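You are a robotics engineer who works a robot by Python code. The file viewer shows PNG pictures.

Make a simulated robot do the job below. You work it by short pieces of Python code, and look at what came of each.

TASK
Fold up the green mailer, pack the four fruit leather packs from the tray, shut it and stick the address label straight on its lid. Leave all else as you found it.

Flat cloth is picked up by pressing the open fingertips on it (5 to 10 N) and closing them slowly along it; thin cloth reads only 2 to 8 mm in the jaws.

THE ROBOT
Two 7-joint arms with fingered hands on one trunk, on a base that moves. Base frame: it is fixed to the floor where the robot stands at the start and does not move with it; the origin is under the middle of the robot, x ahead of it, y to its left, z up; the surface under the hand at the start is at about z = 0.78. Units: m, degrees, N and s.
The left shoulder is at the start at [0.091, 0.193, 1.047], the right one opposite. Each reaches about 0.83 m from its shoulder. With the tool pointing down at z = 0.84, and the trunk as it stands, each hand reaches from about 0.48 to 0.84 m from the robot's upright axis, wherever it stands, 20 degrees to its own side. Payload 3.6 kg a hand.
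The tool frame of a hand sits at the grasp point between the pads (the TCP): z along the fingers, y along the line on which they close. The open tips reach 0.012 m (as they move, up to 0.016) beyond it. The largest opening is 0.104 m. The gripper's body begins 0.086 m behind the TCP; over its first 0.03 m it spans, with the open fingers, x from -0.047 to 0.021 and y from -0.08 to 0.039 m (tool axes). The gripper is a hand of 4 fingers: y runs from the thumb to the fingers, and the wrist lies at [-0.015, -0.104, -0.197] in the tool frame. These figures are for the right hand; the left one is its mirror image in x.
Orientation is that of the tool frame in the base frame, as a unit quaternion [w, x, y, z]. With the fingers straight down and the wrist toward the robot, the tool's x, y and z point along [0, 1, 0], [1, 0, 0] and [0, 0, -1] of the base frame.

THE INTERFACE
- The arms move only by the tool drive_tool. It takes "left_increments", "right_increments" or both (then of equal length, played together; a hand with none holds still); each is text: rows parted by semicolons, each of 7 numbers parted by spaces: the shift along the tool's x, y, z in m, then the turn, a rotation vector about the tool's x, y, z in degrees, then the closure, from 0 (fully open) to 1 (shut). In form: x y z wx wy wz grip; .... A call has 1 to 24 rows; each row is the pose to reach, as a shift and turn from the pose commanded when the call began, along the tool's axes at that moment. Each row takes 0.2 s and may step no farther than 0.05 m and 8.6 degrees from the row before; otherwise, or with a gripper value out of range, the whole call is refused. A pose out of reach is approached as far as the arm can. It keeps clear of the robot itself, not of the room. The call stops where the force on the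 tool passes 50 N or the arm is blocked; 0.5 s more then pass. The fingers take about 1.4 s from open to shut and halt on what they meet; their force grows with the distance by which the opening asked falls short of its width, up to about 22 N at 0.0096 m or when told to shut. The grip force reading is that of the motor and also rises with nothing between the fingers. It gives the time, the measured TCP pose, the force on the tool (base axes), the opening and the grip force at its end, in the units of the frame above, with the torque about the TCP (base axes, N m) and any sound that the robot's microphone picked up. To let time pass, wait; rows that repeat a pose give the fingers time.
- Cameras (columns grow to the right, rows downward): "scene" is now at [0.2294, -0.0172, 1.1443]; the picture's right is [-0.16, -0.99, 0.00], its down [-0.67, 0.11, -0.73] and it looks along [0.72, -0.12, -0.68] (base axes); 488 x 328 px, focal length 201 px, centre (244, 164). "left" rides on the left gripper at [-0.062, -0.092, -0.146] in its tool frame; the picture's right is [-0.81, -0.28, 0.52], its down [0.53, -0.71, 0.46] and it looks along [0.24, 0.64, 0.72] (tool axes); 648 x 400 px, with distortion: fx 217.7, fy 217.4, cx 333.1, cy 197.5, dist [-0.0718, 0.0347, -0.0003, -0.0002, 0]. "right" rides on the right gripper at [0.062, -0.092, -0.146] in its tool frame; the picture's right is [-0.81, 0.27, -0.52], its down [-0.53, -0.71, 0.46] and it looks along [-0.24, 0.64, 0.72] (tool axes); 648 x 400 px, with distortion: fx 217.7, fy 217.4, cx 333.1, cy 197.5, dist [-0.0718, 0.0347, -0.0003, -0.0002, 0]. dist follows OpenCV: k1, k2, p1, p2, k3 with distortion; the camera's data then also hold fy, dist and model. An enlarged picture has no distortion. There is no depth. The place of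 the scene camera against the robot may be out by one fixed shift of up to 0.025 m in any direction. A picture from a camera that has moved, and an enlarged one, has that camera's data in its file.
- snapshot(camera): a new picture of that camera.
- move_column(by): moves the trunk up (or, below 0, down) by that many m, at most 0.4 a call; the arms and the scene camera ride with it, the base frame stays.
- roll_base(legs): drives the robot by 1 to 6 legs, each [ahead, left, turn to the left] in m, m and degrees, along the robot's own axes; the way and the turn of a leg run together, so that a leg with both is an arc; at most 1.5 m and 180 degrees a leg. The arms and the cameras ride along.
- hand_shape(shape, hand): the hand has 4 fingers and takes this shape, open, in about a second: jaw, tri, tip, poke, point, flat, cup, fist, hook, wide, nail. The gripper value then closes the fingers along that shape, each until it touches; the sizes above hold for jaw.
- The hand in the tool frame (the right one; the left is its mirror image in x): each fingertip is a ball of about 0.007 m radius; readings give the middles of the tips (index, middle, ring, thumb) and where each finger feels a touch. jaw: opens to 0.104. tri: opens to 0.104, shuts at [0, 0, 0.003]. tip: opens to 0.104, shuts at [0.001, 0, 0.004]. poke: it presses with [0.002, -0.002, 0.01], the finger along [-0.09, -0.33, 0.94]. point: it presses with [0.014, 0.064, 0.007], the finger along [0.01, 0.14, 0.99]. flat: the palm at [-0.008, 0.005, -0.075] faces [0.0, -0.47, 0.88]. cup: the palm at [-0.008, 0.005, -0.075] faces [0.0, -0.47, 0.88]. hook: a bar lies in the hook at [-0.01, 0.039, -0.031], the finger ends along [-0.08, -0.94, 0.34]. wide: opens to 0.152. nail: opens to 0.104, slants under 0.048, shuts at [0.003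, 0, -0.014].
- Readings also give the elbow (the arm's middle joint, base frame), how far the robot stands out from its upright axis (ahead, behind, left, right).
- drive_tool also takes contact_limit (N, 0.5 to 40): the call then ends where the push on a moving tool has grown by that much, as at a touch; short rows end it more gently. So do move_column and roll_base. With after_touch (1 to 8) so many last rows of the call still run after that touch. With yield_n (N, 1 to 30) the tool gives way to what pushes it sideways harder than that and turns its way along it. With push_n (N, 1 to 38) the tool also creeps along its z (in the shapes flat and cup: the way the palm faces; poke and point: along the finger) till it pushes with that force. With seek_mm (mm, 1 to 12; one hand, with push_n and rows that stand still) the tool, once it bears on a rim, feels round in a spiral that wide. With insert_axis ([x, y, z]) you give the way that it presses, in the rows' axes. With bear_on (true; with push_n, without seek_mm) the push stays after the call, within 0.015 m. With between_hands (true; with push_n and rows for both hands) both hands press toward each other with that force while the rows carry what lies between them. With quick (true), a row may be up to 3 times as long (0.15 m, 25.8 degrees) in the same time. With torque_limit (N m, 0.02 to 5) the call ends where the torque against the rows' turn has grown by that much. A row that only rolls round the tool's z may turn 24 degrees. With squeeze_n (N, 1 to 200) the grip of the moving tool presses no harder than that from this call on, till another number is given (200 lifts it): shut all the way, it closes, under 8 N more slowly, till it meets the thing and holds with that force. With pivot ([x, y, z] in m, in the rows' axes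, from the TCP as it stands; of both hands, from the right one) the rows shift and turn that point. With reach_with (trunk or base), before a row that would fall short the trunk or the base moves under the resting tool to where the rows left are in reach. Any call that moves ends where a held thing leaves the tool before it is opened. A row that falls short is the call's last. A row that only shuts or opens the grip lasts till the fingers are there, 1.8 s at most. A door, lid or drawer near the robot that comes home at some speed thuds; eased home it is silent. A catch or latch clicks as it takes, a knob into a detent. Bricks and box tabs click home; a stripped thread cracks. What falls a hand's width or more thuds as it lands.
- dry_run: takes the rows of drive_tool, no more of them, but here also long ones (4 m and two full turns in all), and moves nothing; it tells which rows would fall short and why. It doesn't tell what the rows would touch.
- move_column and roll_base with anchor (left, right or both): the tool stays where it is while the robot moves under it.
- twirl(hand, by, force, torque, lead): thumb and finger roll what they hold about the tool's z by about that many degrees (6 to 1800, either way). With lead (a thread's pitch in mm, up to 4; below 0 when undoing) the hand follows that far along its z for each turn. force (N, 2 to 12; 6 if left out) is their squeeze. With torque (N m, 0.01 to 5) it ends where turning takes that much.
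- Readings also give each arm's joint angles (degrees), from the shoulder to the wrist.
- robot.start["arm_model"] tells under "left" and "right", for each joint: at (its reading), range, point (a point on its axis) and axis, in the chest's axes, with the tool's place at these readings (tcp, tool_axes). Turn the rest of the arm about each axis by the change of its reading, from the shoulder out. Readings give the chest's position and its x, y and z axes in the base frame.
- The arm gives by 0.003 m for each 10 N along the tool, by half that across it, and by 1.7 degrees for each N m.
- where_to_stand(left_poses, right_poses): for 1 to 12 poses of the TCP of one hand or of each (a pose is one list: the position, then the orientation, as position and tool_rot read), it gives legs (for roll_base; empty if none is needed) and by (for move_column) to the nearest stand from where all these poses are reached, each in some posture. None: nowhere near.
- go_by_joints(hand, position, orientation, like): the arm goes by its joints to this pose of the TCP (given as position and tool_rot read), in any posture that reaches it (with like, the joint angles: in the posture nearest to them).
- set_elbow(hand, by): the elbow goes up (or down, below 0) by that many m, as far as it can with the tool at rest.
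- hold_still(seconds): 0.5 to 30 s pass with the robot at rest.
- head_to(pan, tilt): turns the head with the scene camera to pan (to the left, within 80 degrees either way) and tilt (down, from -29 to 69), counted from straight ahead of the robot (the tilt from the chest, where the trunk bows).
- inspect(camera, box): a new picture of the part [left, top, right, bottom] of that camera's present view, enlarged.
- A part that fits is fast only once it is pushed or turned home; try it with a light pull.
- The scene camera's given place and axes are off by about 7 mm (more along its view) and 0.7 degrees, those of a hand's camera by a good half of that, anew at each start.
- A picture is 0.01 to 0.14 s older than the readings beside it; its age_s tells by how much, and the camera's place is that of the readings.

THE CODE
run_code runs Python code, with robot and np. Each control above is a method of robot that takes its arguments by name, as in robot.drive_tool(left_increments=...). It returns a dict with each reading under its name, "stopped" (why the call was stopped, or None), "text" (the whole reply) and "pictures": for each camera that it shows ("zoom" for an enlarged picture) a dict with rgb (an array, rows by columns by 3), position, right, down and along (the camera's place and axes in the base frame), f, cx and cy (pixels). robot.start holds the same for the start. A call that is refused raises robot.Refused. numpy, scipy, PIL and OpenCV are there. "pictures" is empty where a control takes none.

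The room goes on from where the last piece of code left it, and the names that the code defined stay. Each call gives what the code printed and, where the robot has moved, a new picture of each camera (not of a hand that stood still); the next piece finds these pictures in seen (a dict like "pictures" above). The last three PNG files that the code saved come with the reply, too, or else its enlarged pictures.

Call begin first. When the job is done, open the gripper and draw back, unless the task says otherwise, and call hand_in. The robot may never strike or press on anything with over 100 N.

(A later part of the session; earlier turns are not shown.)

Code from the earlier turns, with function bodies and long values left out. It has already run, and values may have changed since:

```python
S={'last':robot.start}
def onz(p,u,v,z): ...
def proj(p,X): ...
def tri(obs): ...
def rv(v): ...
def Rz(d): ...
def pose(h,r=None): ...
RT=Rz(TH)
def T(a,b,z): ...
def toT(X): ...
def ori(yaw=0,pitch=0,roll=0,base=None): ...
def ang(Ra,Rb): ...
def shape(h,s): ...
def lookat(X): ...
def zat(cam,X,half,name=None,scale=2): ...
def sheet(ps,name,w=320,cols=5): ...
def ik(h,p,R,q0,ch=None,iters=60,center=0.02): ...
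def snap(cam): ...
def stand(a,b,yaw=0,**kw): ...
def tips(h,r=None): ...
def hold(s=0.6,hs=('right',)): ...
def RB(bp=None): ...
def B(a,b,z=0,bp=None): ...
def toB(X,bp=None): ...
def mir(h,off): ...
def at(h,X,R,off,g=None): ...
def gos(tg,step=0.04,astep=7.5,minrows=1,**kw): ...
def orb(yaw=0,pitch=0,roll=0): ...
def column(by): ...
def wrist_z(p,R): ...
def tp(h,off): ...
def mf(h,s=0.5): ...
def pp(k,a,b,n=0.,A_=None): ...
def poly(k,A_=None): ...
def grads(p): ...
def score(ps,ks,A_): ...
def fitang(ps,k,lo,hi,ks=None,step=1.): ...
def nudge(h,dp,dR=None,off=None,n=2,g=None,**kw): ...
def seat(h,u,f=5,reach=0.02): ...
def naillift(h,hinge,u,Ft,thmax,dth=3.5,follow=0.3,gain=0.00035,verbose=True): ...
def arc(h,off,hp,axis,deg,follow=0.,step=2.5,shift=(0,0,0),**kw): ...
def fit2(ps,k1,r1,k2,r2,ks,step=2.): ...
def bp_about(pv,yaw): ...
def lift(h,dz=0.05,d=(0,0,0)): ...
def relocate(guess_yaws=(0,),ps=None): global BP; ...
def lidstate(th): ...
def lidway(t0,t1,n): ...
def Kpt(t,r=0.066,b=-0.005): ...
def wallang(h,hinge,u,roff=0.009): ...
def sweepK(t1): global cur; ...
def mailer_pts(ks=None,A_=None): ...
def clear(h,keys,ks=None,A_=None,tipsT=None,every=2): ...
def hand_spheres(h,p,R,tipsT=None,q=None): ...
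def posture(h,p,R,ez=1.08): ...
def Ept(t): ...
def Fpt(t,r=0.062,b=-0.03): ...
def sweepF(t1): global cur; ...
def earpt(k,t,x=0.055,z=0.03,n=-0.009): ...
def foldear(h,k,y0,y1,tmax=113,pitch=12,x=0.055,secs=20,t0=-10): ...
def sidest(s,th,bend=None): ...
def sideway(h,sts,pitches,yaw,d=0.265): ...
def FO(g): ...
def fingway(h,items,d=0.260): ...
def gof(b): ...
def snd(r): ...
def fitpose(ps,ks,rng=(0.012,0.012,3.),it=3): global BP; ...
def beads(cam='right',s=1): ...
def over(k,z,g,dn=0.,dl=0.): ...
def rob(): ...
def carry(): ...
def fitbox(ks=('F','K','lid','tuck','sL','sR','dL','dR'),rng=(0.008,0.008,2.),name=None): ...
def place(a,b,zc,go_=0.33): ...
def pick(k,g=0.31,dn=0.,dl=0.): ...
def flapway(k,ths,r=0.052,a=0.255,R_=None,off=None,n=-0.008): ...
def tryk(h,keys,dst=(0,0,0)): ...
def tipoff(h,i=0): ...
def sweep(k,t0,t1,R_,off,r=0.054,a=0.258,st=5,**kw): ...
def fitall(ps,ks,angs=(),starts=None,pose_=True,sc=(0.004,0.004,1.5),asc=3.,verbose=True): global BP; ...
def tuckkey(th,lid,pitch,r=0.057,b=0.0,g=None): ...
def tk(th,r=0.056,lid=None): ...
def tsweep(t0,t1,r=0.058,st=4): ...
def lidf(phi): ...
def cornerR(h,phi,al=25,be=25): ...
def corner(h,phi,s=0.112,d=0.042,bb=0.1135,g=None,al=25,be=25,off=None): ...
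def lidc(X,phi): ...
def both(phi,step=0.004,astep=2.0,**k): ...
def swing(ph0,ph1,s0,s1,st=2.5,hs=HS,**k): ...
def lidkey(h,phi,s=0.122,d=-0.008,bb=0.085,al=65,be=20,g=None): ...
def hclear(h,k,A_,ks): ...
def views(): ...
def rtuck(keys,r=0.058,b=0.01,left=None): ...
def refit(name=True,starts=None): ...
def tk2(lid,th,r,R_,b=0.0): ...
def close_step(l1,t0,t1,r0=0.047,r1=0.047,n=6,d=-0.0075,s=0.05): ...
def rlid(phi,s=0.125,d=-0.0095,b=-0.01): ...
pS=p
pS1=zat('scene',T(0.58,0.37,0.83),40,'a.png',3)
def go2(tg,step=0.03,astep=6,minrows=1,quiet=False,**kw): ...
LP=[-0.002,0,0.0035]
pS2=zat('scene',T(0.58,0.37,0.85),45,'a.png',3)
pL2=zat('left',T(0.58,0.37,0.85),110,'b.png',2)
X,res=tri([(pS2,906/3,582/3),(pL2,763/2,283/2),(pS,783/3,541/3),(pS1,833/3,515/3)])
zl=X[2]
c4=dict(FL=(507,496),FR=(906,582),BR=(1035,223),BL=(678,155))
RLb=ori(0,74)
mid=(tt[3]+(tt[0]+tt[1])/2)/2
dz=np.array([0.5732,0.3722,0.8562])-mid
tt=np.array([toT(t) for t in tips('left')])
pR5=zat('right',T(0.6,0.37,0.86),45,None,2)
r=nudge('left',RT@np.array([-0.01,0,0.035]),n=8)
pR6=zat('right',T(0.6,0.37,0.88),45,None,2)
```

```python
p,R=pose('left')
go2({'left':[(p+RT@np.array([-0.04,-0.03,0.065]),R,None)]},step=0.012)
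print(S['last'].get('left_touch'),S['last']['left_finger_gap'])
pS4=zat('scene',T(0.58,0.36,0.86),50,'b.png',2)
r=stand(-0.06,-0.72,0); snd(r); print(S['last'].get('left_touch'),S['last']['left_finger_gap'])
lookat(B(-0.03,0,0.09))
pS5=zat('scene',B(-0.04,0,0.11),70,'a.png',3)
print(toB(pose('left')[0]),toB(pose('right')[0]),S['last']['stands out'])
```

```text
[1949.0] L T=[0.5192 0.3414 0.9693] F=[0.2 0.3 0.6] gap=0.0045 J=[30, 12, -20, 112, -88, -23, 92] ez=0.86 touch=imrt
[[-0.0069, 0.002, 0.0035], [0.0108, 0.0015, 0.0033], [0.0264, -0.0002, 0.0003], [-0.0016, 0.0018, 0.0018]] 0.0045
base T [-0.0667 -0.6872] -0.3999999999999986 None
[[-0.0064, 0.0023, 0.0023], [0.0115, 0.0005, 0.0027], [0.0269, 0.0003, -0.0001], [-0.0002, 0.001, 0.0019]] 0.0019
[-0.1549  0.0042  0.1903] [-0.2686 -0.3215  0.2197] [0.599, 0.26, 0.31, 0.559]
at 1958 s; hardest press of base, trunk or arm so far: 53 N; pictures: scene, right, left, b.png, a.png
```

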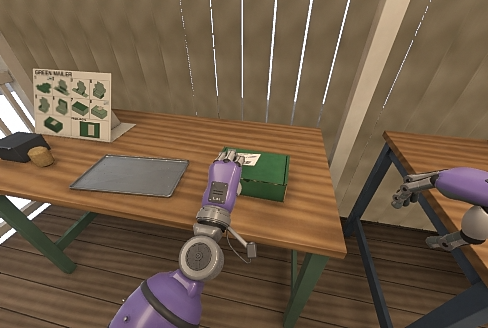

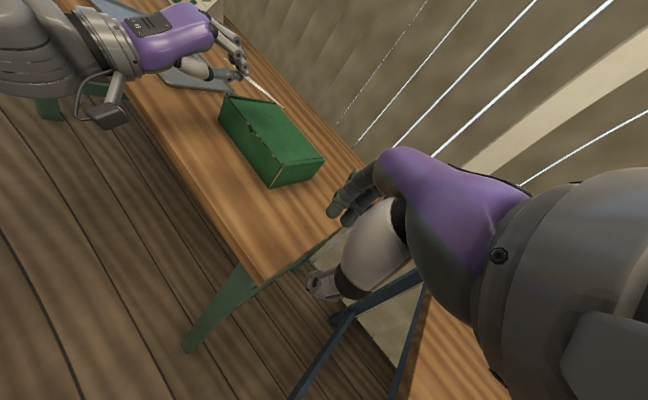

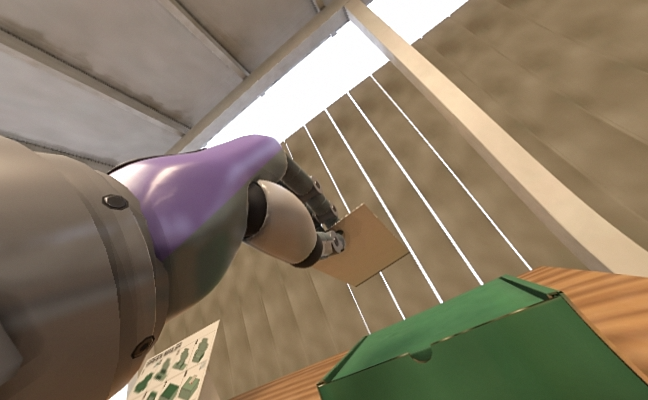

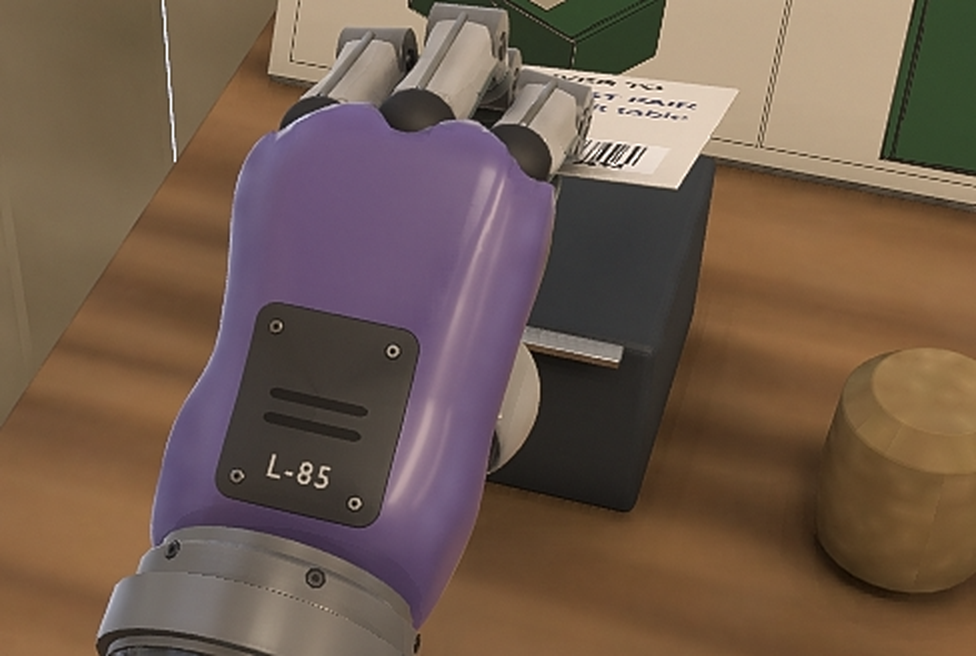

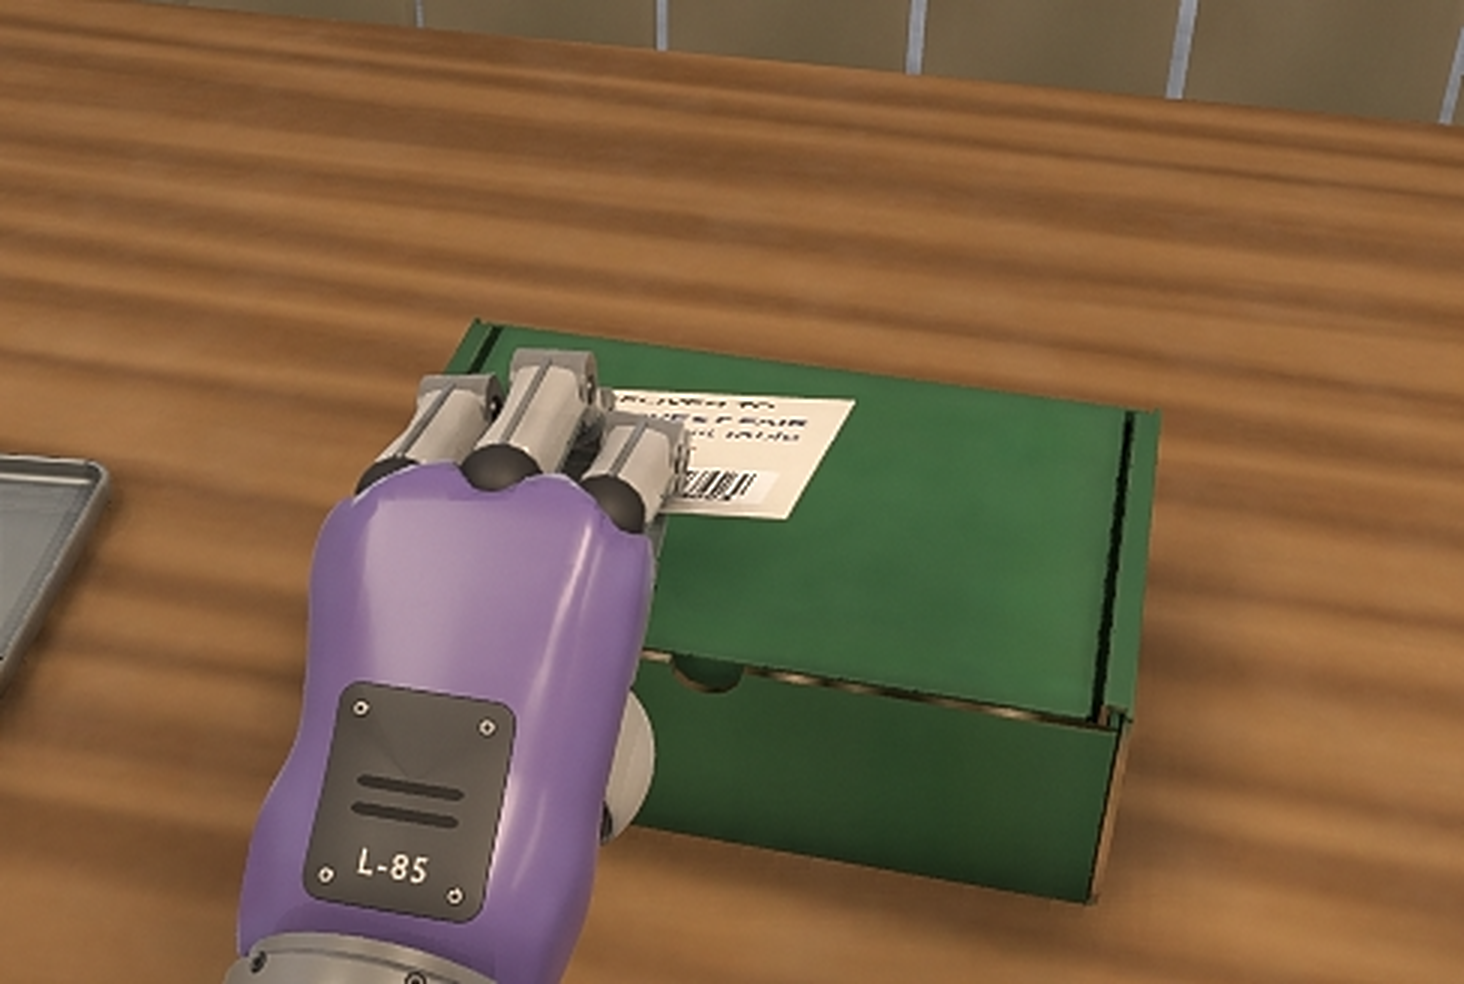

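```python
gos({'right':[(T(0.46,-0.84,1.02),ori(55,20),None)]})
shape('right','poke'); offR=tipoff('right')
column(0.05)
stand(0.04,-0.66,0)
print(S['last'].get('left_touch'),toB(pose('left')[0]),toB(pose('right')[0]))
p,R=pose('left')
go2({'left':[at('left',B(-0.05,0.0,0.185),orb(0,70),LP)]},step=0.012,astep=3)
gos({'right':[at('right',B(0.0,-0.16,0.2),orb(70,20),offR)]})
lookat(B(0,0,0.1))
pS6=zat('scene',B(0,0,0.13),60,'a.png',3)
pR7=zat('right',B(0,0,0.16),75,'b.png',2)
pL7=zat('left',B(0,0,0.165),90,'c.png',2)
```

```text
[1959.6] R T=[ 0.4594 -0.841   1.0202] F=[-0.4  0.4  0.2] gap=0.0518 J=[71, 52, -26, 112, 86, -65, -16] ez=1.04
right poke [[0.0016, 0.0066, 0.0052], [-0.0088, -0.0037, -0.0423], [-0.0259, -0.0071, -0.0496], [0.0095, 0.0011, -0.038]] 0.0
trunk [-0.448, 0.088] [-0.0225 -0.6898  1.2254] None
base T [ 0.0421 -0.6613] -0.5999999999999996 None
[[-0.0054, 0.0027, 0.0028], [0.012, 0.0015, 0.003], [0.0283, -0.0007, -0.0006], [0.0002, 0.0009, 0.0019]] [-0.0509  0.0341  0.2413] [-0.1037 -0.2356  0.29  ]
[1966.4] L T=[ 0.6236 -0.5828  0.9663] F=[ 0.2 -0.  -0.2] gap=0.0015 J=[28, 12, -28, 103, -93, -29, 99] ez=0.91 touch=imrt
[1968.5] R T=[ 0.6659 -0.7523  0.9788] F=[-0.6  0.   0.7] gap=0.0 J=[77, 26, -34, 69, 86, -69, -51] ez=1.07
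at 1970 s; hardest press of base, trunk or arm so far: 53 N; pictures: scene, right, left, a.png, b.png, c.png
```

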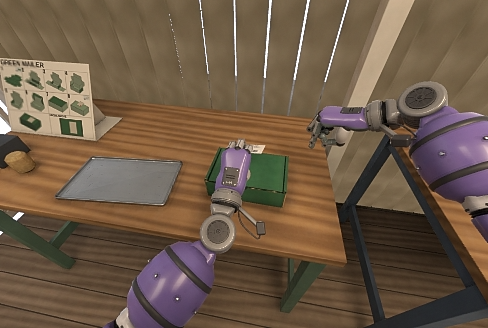

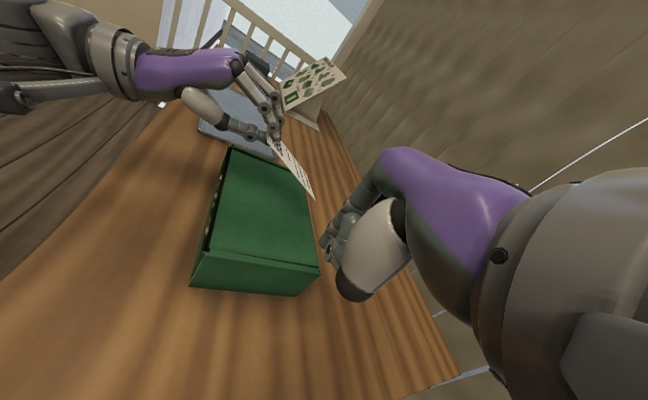

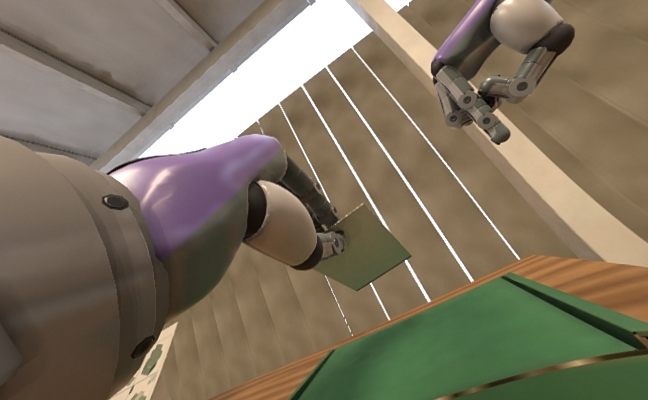

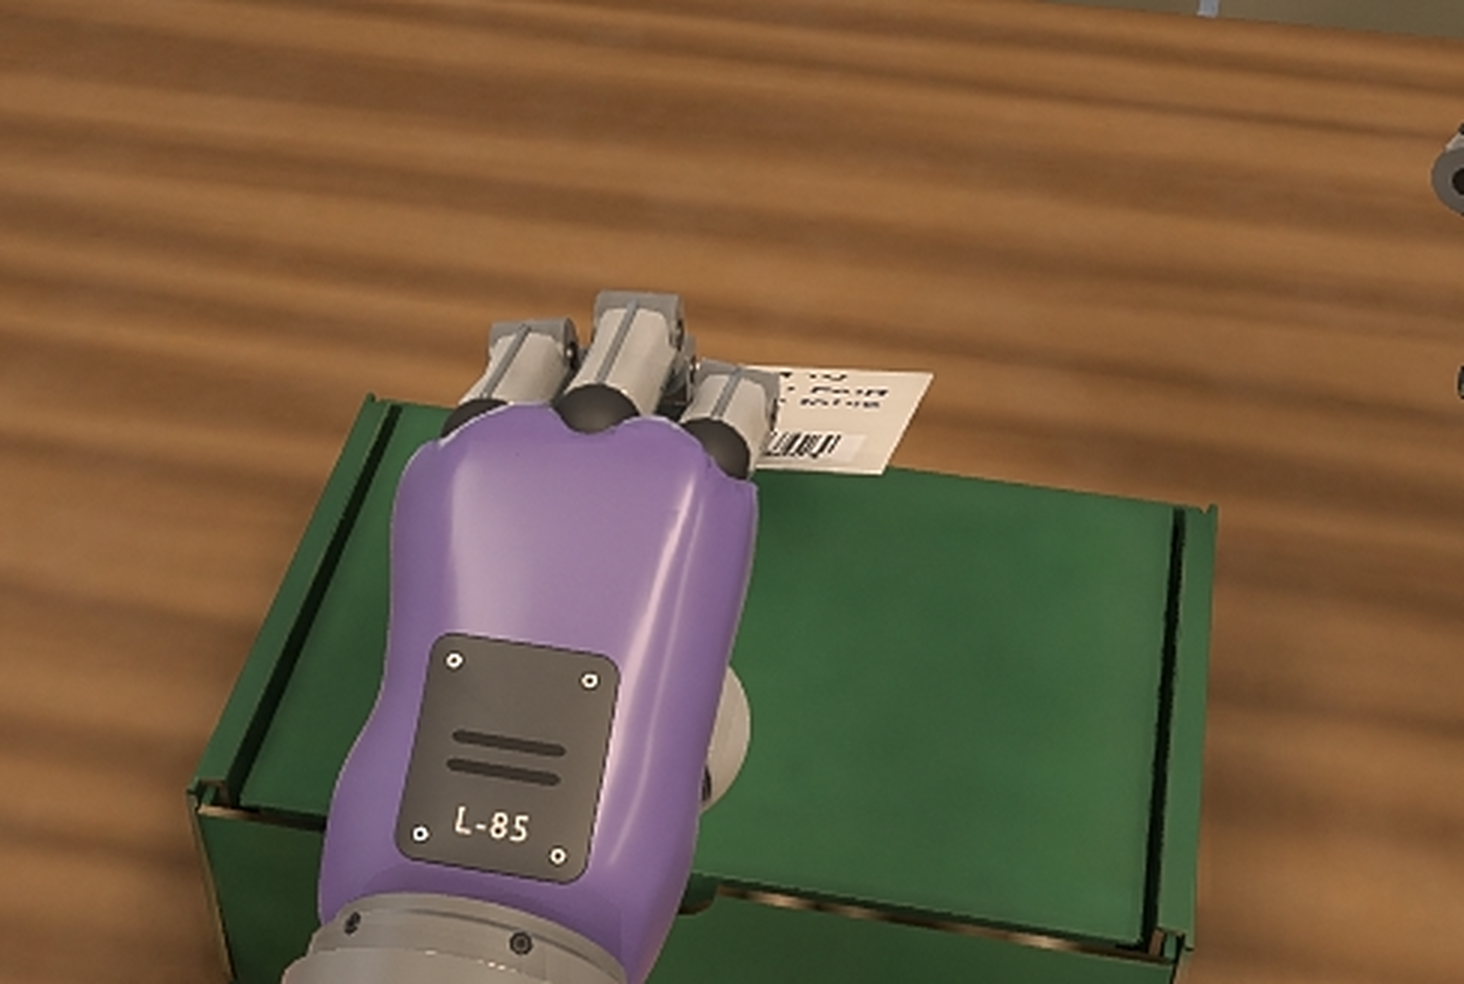

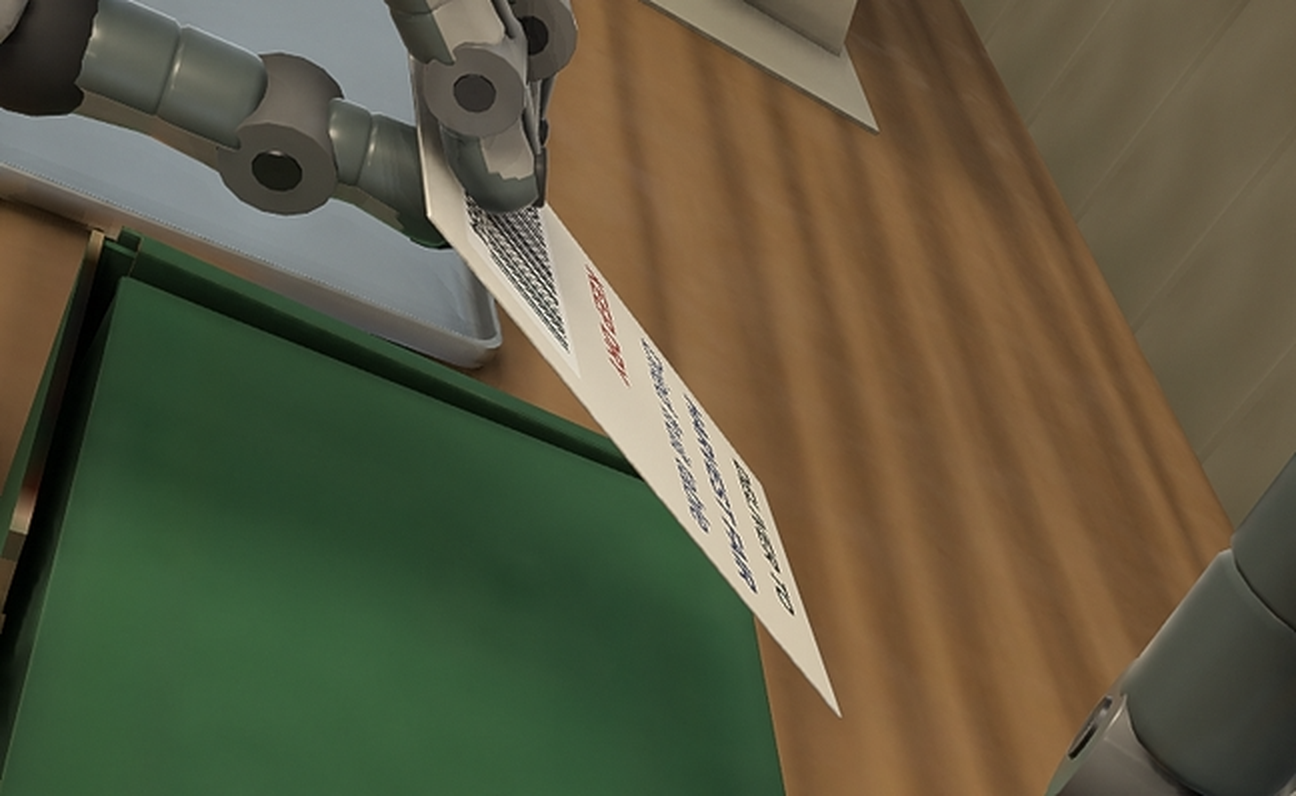

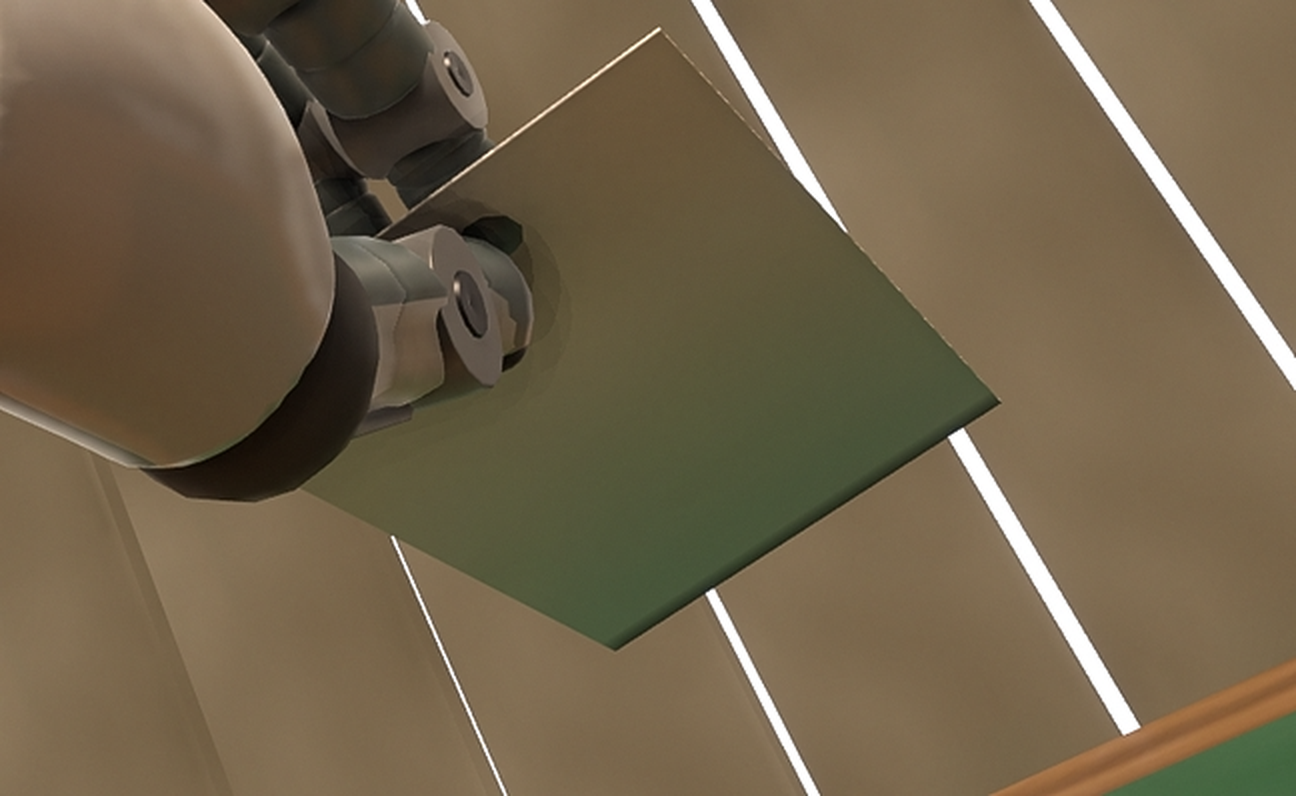

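```python
fitall([pS6,snap('right')],['F','sL','sR','lid'],angs=())
obs=dict(FR=[(pS6,883/3,473/3),(pR7,428/2,217/2),(pL7,659/2,29/2)],BR=[(pS6,933/3,373/3),(pR7,841/2,717/2),(pL7,1001/2,402/2)],BL=[(pR7,763/2,482/2),(pL7,615/2,651/2)])
C={}
for k,o in obs.items():
    X,res=tri(o); C[k]=toB(X); print(k,np.round(C[k],4),np.round(res,4))
    if len(o)==3: print('   two-cam',np.round(toB(tri(o[1:])[0]),4))
C2={k:toB(tri(o[-2:])[0]) for k,o in obs.items()}
for CC in (C,C2):
    d1=CC['BR']-CC['FR']; d2=CC['BL']-CC['BR']
    print('len',np.linalg.norm(d1),np.linalg.norm(d2),'long: yaw',np.degrees(np.arctan2(d1[1],d1[0])),'tilt',np.degrees(np.arcsin(d1[2]/np.linalg.norm(d1))),'far edge: yaw',np.degrees(np.arctan2(-d2[0],d2[1])),'roll',np.degrees(np.arcsin(d2[2]/np.linalg.norm(d2))))
print(np.round([toB(t) for t in tips('left')],4))
print(np.round([pp('lid',a,0,-0.0015) for a in (0.157,0.2325,0.308)],4))
```

```text
BP [ 0.6802 -0.5821 -2.1117] {} 43.894
FR [-0.0616 -0.0385  0.1938] [0.0014 0.0005 0.0013]
   two-cam [-0.0618 -0.0374  0.1933]
BR [ 0.0415 -0.0411  0.1408] [0.0012 0.0007 0.0007]
   two-cam [ 0.0411 -0.0405  0.1403]
BL [0.0395 0.0373 0.1334] [0.0004 0.0004]
len 0.11589952492784439 0.07873777741599403 long: yaw -1.4066862688640176 tilt -27.230094474066274 far edge: yaw 1.4237466902206561 roll -5.388397640493701
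len 0.11581922219016996 0.07816286890194928 long: yaw -1.7444758657384585 tilt -27.22188420949189 far edge: yaw 1.1947668178615047 roll -5.08374614192127
[[-0.0508 -0.0087  0.1911]
 [-0.0507  0.0082  0.1902]
 [-0.0545  0.0256  0.1913]
 [-0.0576 -0.0038  0.1812]]
[[ 0.0758  0.      0.0801]
 [ 0.0004  0.      0.0758]
 [-0.075   0.      0.0714]]
at 1970 s; hardest press of base, trunk or arm so far: 53 N; pictures: none, as the robot has not moved
```

```python
p,R=pose('left')
Cw={k:B(*((C[k]+C2[k])/2)) for k in C}
Cw['FL']=Cw['FR']+Cw['BL']-Cw['BR']
LT={k:R.T@(X-p) for k,X in Cw.items()}
def labpose(LT,tilt,far,yaw=0.):
    d1=(LT['BR']-LT['FR']); d2=LT['BL']-LT['BR']; d2=d2/np.linalg.norm(d2); d1=d1-d2*(d1@d2); d1/=np.linalg.norm(d1)
    M=np.c_[d1,d2,np.cross(d1,d2)]
    Rt=RB()@Rz(yaw)@rv([0,np.radians(tilt),0]); Rn=Rt@M.T
    return (B(*far)-Rn@((LT['BR']+LT['BL'])/2),Rn,None)
k=labpose(LT,22,(0.058,0,0.089))
print(toB(k[0]),ang(k[1],R),wrist_z(k[0],k[1]))
k_hi=labpose(LT,22,(0.055,0,0.125))
go2({'left':[k_hi]},step=0.01,astep=2)
r=go2({'left':[k]},step=0.006,astep=2,contact_limit=2); print(S['last'].get('left_touch'))
gos({'right':[at('right',B(0.01,-0.14,0.16),orb(70,20),offR)]})
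def labviews(names=('a.png','b.png','c.png')):
    return zat('scene',B(0,0,0.09),52,names[0],3),zat('right',B(0,0,0.1),95,names[1],2),zat('left',B(0,0,0.1),110,names[2],2)
pS8,pR8,pL8=labviews()
for k_,v in LT.items():
    p,R=pose('left'); X=p+R@v; print(k_,np.round(toB(X),4),[np.round(proj(q,X)[0]*s).tolist() for q,s in ((pS8,3),(pR8,2),(pL8,2))])
```

```text
[-0.043  -0.0034  0.1289] 7.56781360616626 0.8384122982852595
[1970.7] L T=[ 0.6347 -0.5815  0.944 ] F=[-1.  -0.3  0. ] gap=0.0009 J=[33, 18, -36, 93, -109, -37, 117] ez=0.92 touch=imrt
[1972.5] L T=[ 0.6353 -0.5864  0.9094] F=[-0.2 -1.6  0.4] gap=0.0005 J=[36, 17, -41, 83, -114, -44, 125] ez=0.93 touch=imrt
[[-0.0061, 0.0026, 0.0037], [0.0101, 0.0001, 0.0029], [0.0279, -0.0007, -0.0002], [0.0, 0.0011, 0.0029]]
[1973.4] R T=[ 0.6854 -0.7282  0.9437] F=[-0.6 -0.4 -0.2] gap=0.0 J=[78, 20, -35, 58, 86, -66, -58] ez=1.06
FR [-0.051  -0.0416  0.1333] [[902.0, 542.0], [482.0, 307.0], [648.0, 10.0]]
BR [ 0.0567 -0.0414  0.0906] [[952.0, 358.0], [880.0, 638.0], [928.0, 316.0]]
BL [0.0563 0.037  0.0907] [[631.0, 315.0], [839.0, 417.0], [611.0, 520.0]]
FL [-0.0514  0.0368  0.1333] [[522.0, 488.0], [505.0, 91.0], [228.0, 319.0]]
at 1973 s; hardest press of base, trunk or arm so far: 53 N; pictures: scene, right, left, a.png, b.png, c.png
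```

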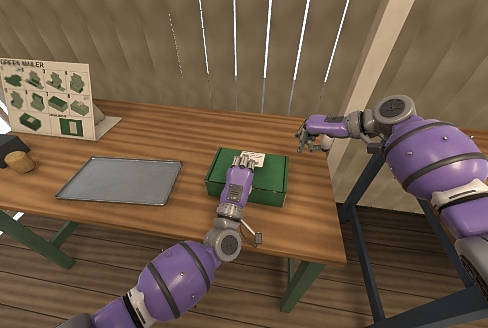

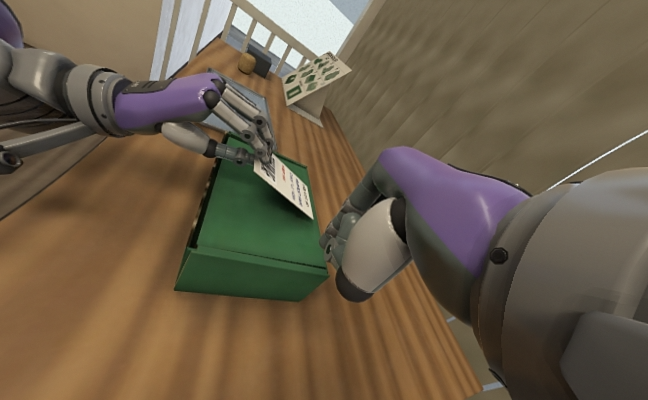

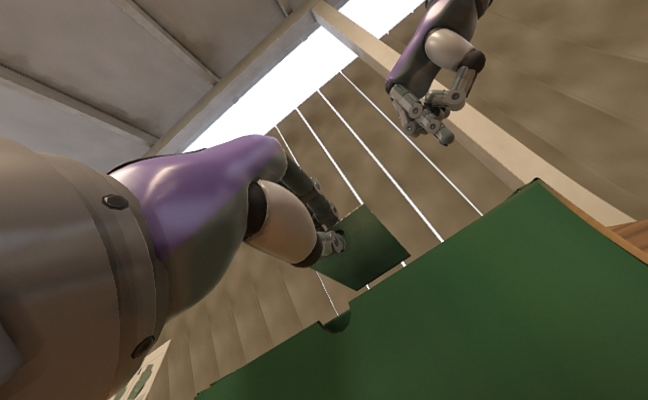

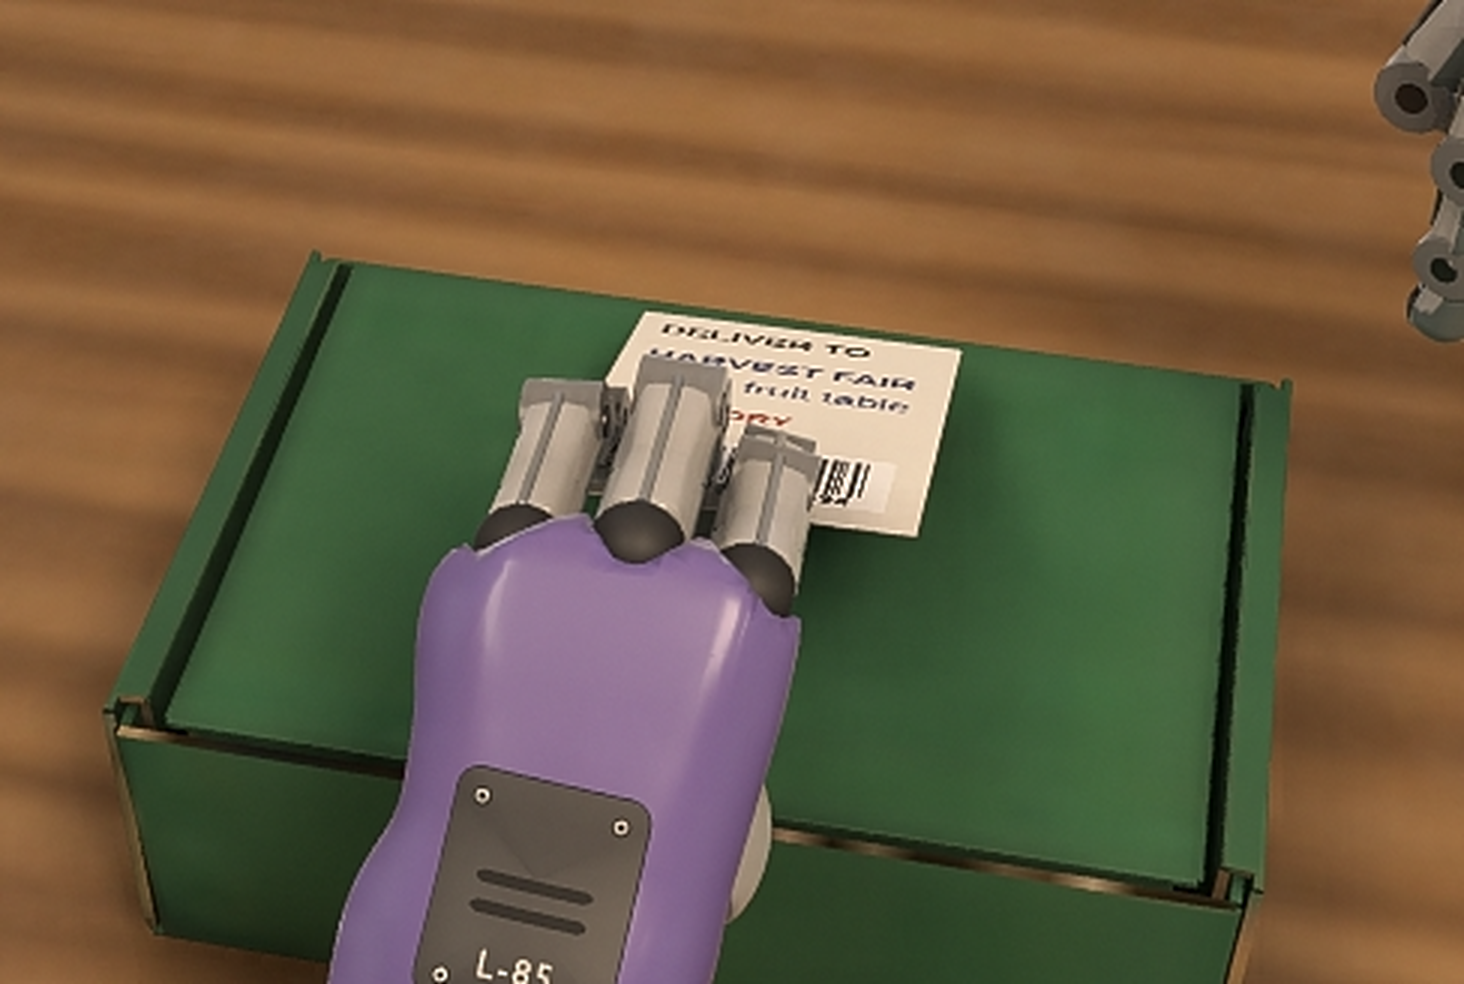

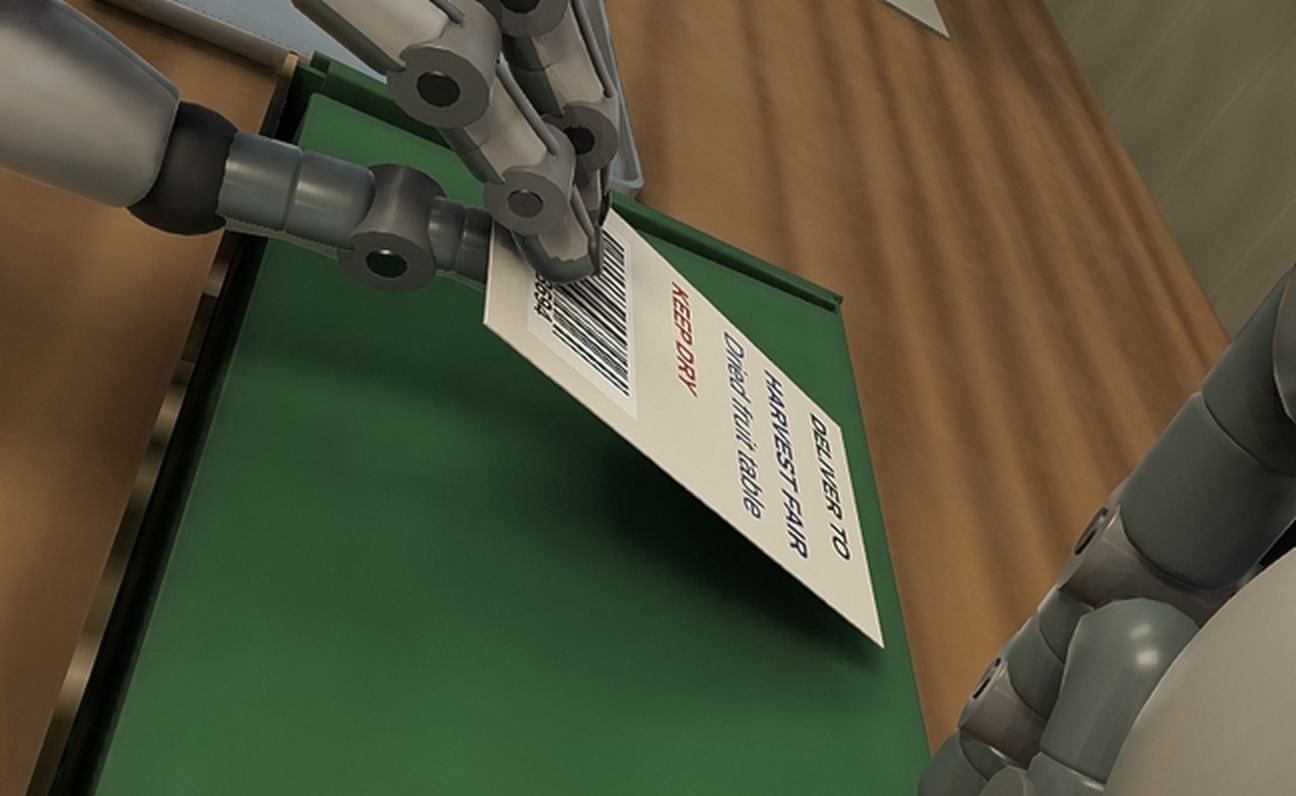

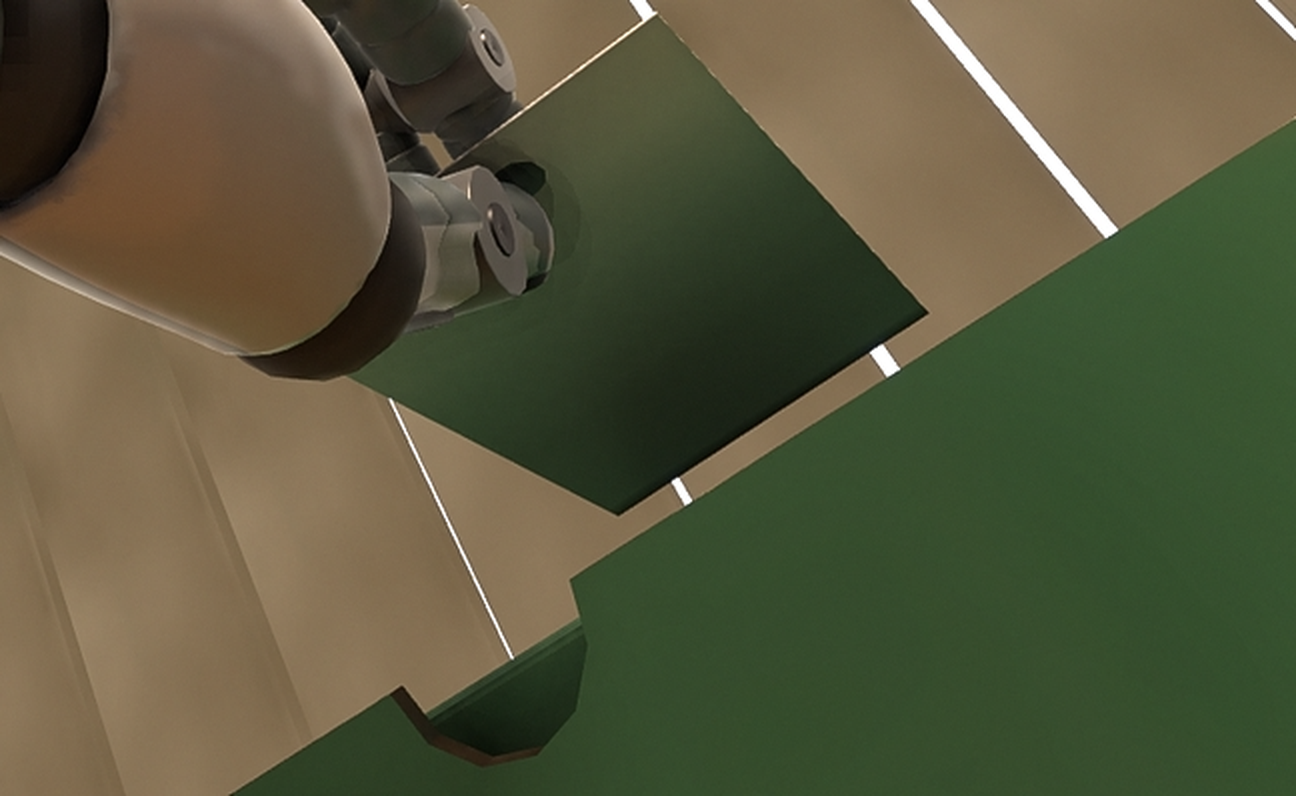

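```python
obs=dict(FR=[(pS8,918/3,537/3),(pR8,484/2,322/2),(pL8,657/2,13/2)],BR=[(pS8,961/3,350/3),(pR8,884/2,648/2),(pL8,928/2,313/2)],BL=[(pS8,645/3,312/3),(pR8,838/2,424/2),(pL8,618/2,516/2)])
C={}
for k,o in obs.items():
    X,res=tri(o); C[k]=toB(X); print(k,np.round(C[k],4),np.round(res,4),' S+R',np.round(toB(tri(o[:2])[0]),4))
d1=C['BR']-C['FR']; d2=C['BL']-C['BR']
print('long: yaw',np.degrees(np.arctan2(d1[1],d1[0])),'tilt',np.degrees(np.arcsin(d1[2]/np.linalg.norm(d1))),'far edge: yaw',np.degrees(np.arctan2(-d2[0],d2[1])),'roll',np.degrees(np.arcsin(d2[2]/np.linalg.norm(d2))))
LC={n:toB(onz(pS8,u/3,v/3,0.78+z)) for n,(u,v,z) in dict(BL=(352,264,0.081),BR=(1240,381,0.081),FL=(166,721,0.073),FR=(1203,880,0.073)).items()}
print({k:np.round(v,4).tolist() for k,v in LC.items()})
print('lid yaw',[np.degrees(np.arctan2(-(LC[a]-LC[b])[0],(LC[a]-LC[b])[1])) for a,b in (('BL','BR'),('FL','FR'))],[np.degrees(np.arctan2((LC[a]-LC[b])[1],(LC[a]-LC[b])[0])) for a,b in (('BL','FL'),('BR','FR'))])
print('lid corners tri',toB(tri([(pS8,352/3,264/3),(pR8,835/2,312/2)])[0]),toB(tri([(pS8,166/3,721/3),(pR8,312/2,94/2)])[0]))
```

```text
FR [-0.0496 -0.0436  0.1327] [0.0014 0.0009 0.0013]  S+R [-0.0499 -0.0449  0.1333]
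BR [ 0.0584 -0.0426  0.0908] [0.001  0.0012 0.0011]  S+R [ 0.0583 -0.0433  0.0908]
BL [0.0564 0.0344 0.0907] [0.0013 0.0007 0.0009]  S+R [0.0559 0.0334 0.0915]
long: yaw 0.5231440829339086 tilt -21.201642842844013 far edge: yaw 1.517904019499733 roll -0.06639155410007908
{'BL': [0.0723, 0.1125, 0.081], 'BR': [0.0737, -0.11, 0.081], 'FL': [-0.0776, 0.1118, 0.073], 'FR': [-0.0755, -0.1118, 0.073]}
lid yaw [np.float64(0.36377784584729567), np.float64(0.5437829320919312)] [np.float64(0.25551944850290015), np.float64(0.665401765153705)]
lid corners tri [0.0736 0.113  0.0784] [-0.0796  0.1109  0.0738]
at 1973 s; hardest press of base, trunk or arm so far: 53 N; pictures: none, as the robot has not moved
```

```python
p,R=pose('left'); far=B(*((C['BR']+C['BL'])/2)); FAR=mir('left',R.T@(far-p))
r=nudge('left',RB()@np.array([-0.0012,0.005,-0.003]),dR=Rz(-0.35),off=FAR,n=4); print(np.round(toB(tp('left',FAR)),4))
e=np.array([0.0562,0.001,0.0865])-toB(tp('left',FAR))
if np.linalg.norm(e[:2])>0.0012: nudge('left',RB()@e,n=3); print(np.round(toB(tp('left',FAR)),4))
X=toB(tp('left',FAR))
r=nudge('left',RB()@np.array([0,0,0.0792-X[2]]),n=6); snd(r); print(np.round(toB(tp('left',FAR)),4),mf('left'),np.round(toB(tips('left')[3]),4))
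RP=orb(70,20)
gos({'right':[at('right',B(0.04,-0.05,0.135),RP,offR),at('right',B(0.044,0.0,0.11),RP,offR)]},step=0.02)
pS9,pR9,pL9=labviews()
```

```text
[0.0566 0.0028 0.0864]
[0.0577 0.0012 0.0865]
[0.0564 0.0007 0.0795] [-0.025   0.0133  0.18  ] [-0.0449 -0.0006  0.1136]
Traceback (most recent call last):
  File "code193", line 8, in <module>
    gos({'right':[at('right',B(0.04,-0.05,0.135),RP,offR),at('right',B(0.044,0.0,0.11),RP,offR)]},step=0.02)
    ~~~^^^^^^^^^^^^^^^^^^^^^^^^^^^^^^^^^^^^^^^^^^^^^^^^^^^^^^^^^^^^^^^^^^^^^^^^^^^^^^^^^^^^^^^^^^^^^^^^^^^^^
  File "code24", line 15, in gos
    def gos(tg,step=0.04,astep=7.5,minrows=1,**kw): return run(path(tg,step,astep,minrows),**kw)
                                                           ~~~^^^^^^^^^^^^^^^^^^^^^^^^^^^^^^^^^^
  File "code32", line 24, in run
    if t: raise Short(t[:700])
          ^^^^^^^^^^^^^^^^^^^^
Short: right hand would fall short: row 8 (row 8: the arm is stretched; short by 0.016 m and 0.0 degrees; the last pose is in reach with the trunk moved by -0.15 m; with reach_with the robot looks for a place from which the rows are in reach)
right fingertips at the last pose, as now bent (base frame): [[0.548, -0.753, 0.891], [0.543, -0.777, 0.936], [0.553, -0.792, 0.942], [0.533, -0.766, 0.931]]
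at 1977 s; hardest press of base, trunk or arm so far: 53 N; pictures: scene, left
```

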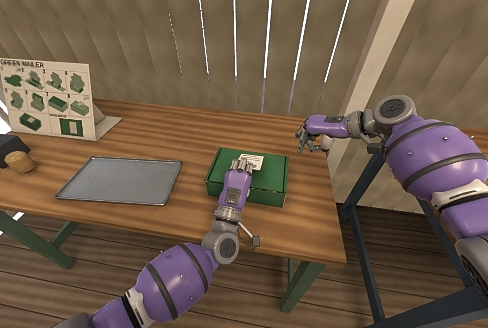

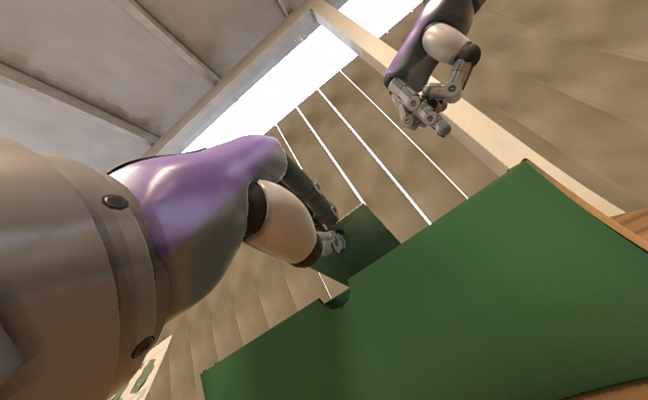

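```python
pl,Rl=pose('left'); SL=hand_spheres('left',pl,Rl,None,S['last']['left_joint angles'])
for yw,pt,rl in ((60,25,0),(55,25,0),(50,25,0),(45,20,0),(40,20,0),(55,25,-12),(65,22,-18),(70,20,-22)):
    R_=orb(yw,pt,rl); k=at('right',B(0.044,-0.003,0.083),R_,offR)
    q,e,m,el=ik('right',k[0],k[1],S['last']['right_joint angles'],iters=60,center=0.005)
    SR=hand_spheres('right',k[0],k[1],None,q)
    best=min((np.linalg.norm(c1-c2)-r1-r2,n1,n2) for c1,r1,n1 in SL for c2,r2,n2 in SR)
    print(yw,pt,rl,np.round(q).astype(int),round(e,3),round(m),np.round(best[0],3),best[1:], np.round(RB().T@R_@np.array([-0.09,-0.33,0.94]),2))
pS9,pR9,pL9=labviews()
```

```text
60 25 0 [ 78  -1 -37  34  83 -42 -66] 0.0 22 0.048 ('tip', 'thbase') [ 0.13  0.04 -0.99]
55 25 0 [ 75   2 -41  44  76 -37 -52] 0.0 25 0.042 ('tip', 'thbase') [ 0.13  0.03 -0.99]
50 25 0 [ 73   4 -44  50  67 -32 -38] 0.0 27 0.037 ('tip', 'thbase') [ 0.13  0.02 -0.99]
45 20 0 [ 75   4 -48  52  53 -35 -18] 0.0 27 0.022 ('fing', 'cam') [ 0.07 -0.06 -1.  ]
40 20 0 [ 73   4 -48  56  41 -35  -5] 0.0 27 0.009 ('fing', 'cam') [ 0.07 -0.06 -1.  ]
55 25 -12 [ 70   5 -47  57  51 -29 -30] 0.0 28 0.026 ('fing', 'cam') [ 0.28 -0.1  -0.96]
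65 22 -18 [ 73   5 -48  54  61 -32 -47] 0.0 28 0.033 ('tip', 'thbase') [ 0.35 -0.14 -0.93]
70 20 -22 [ 73   5 -48  54  62 -33 -53] 0.0 28 0.034 ('tip', 'thbase') [ 0.4  -0.17 -0.9 ]
at 1977 s; hardest press of base, trunk or arm so far: 53 N; pictures: a.png, b.png, c.png
```

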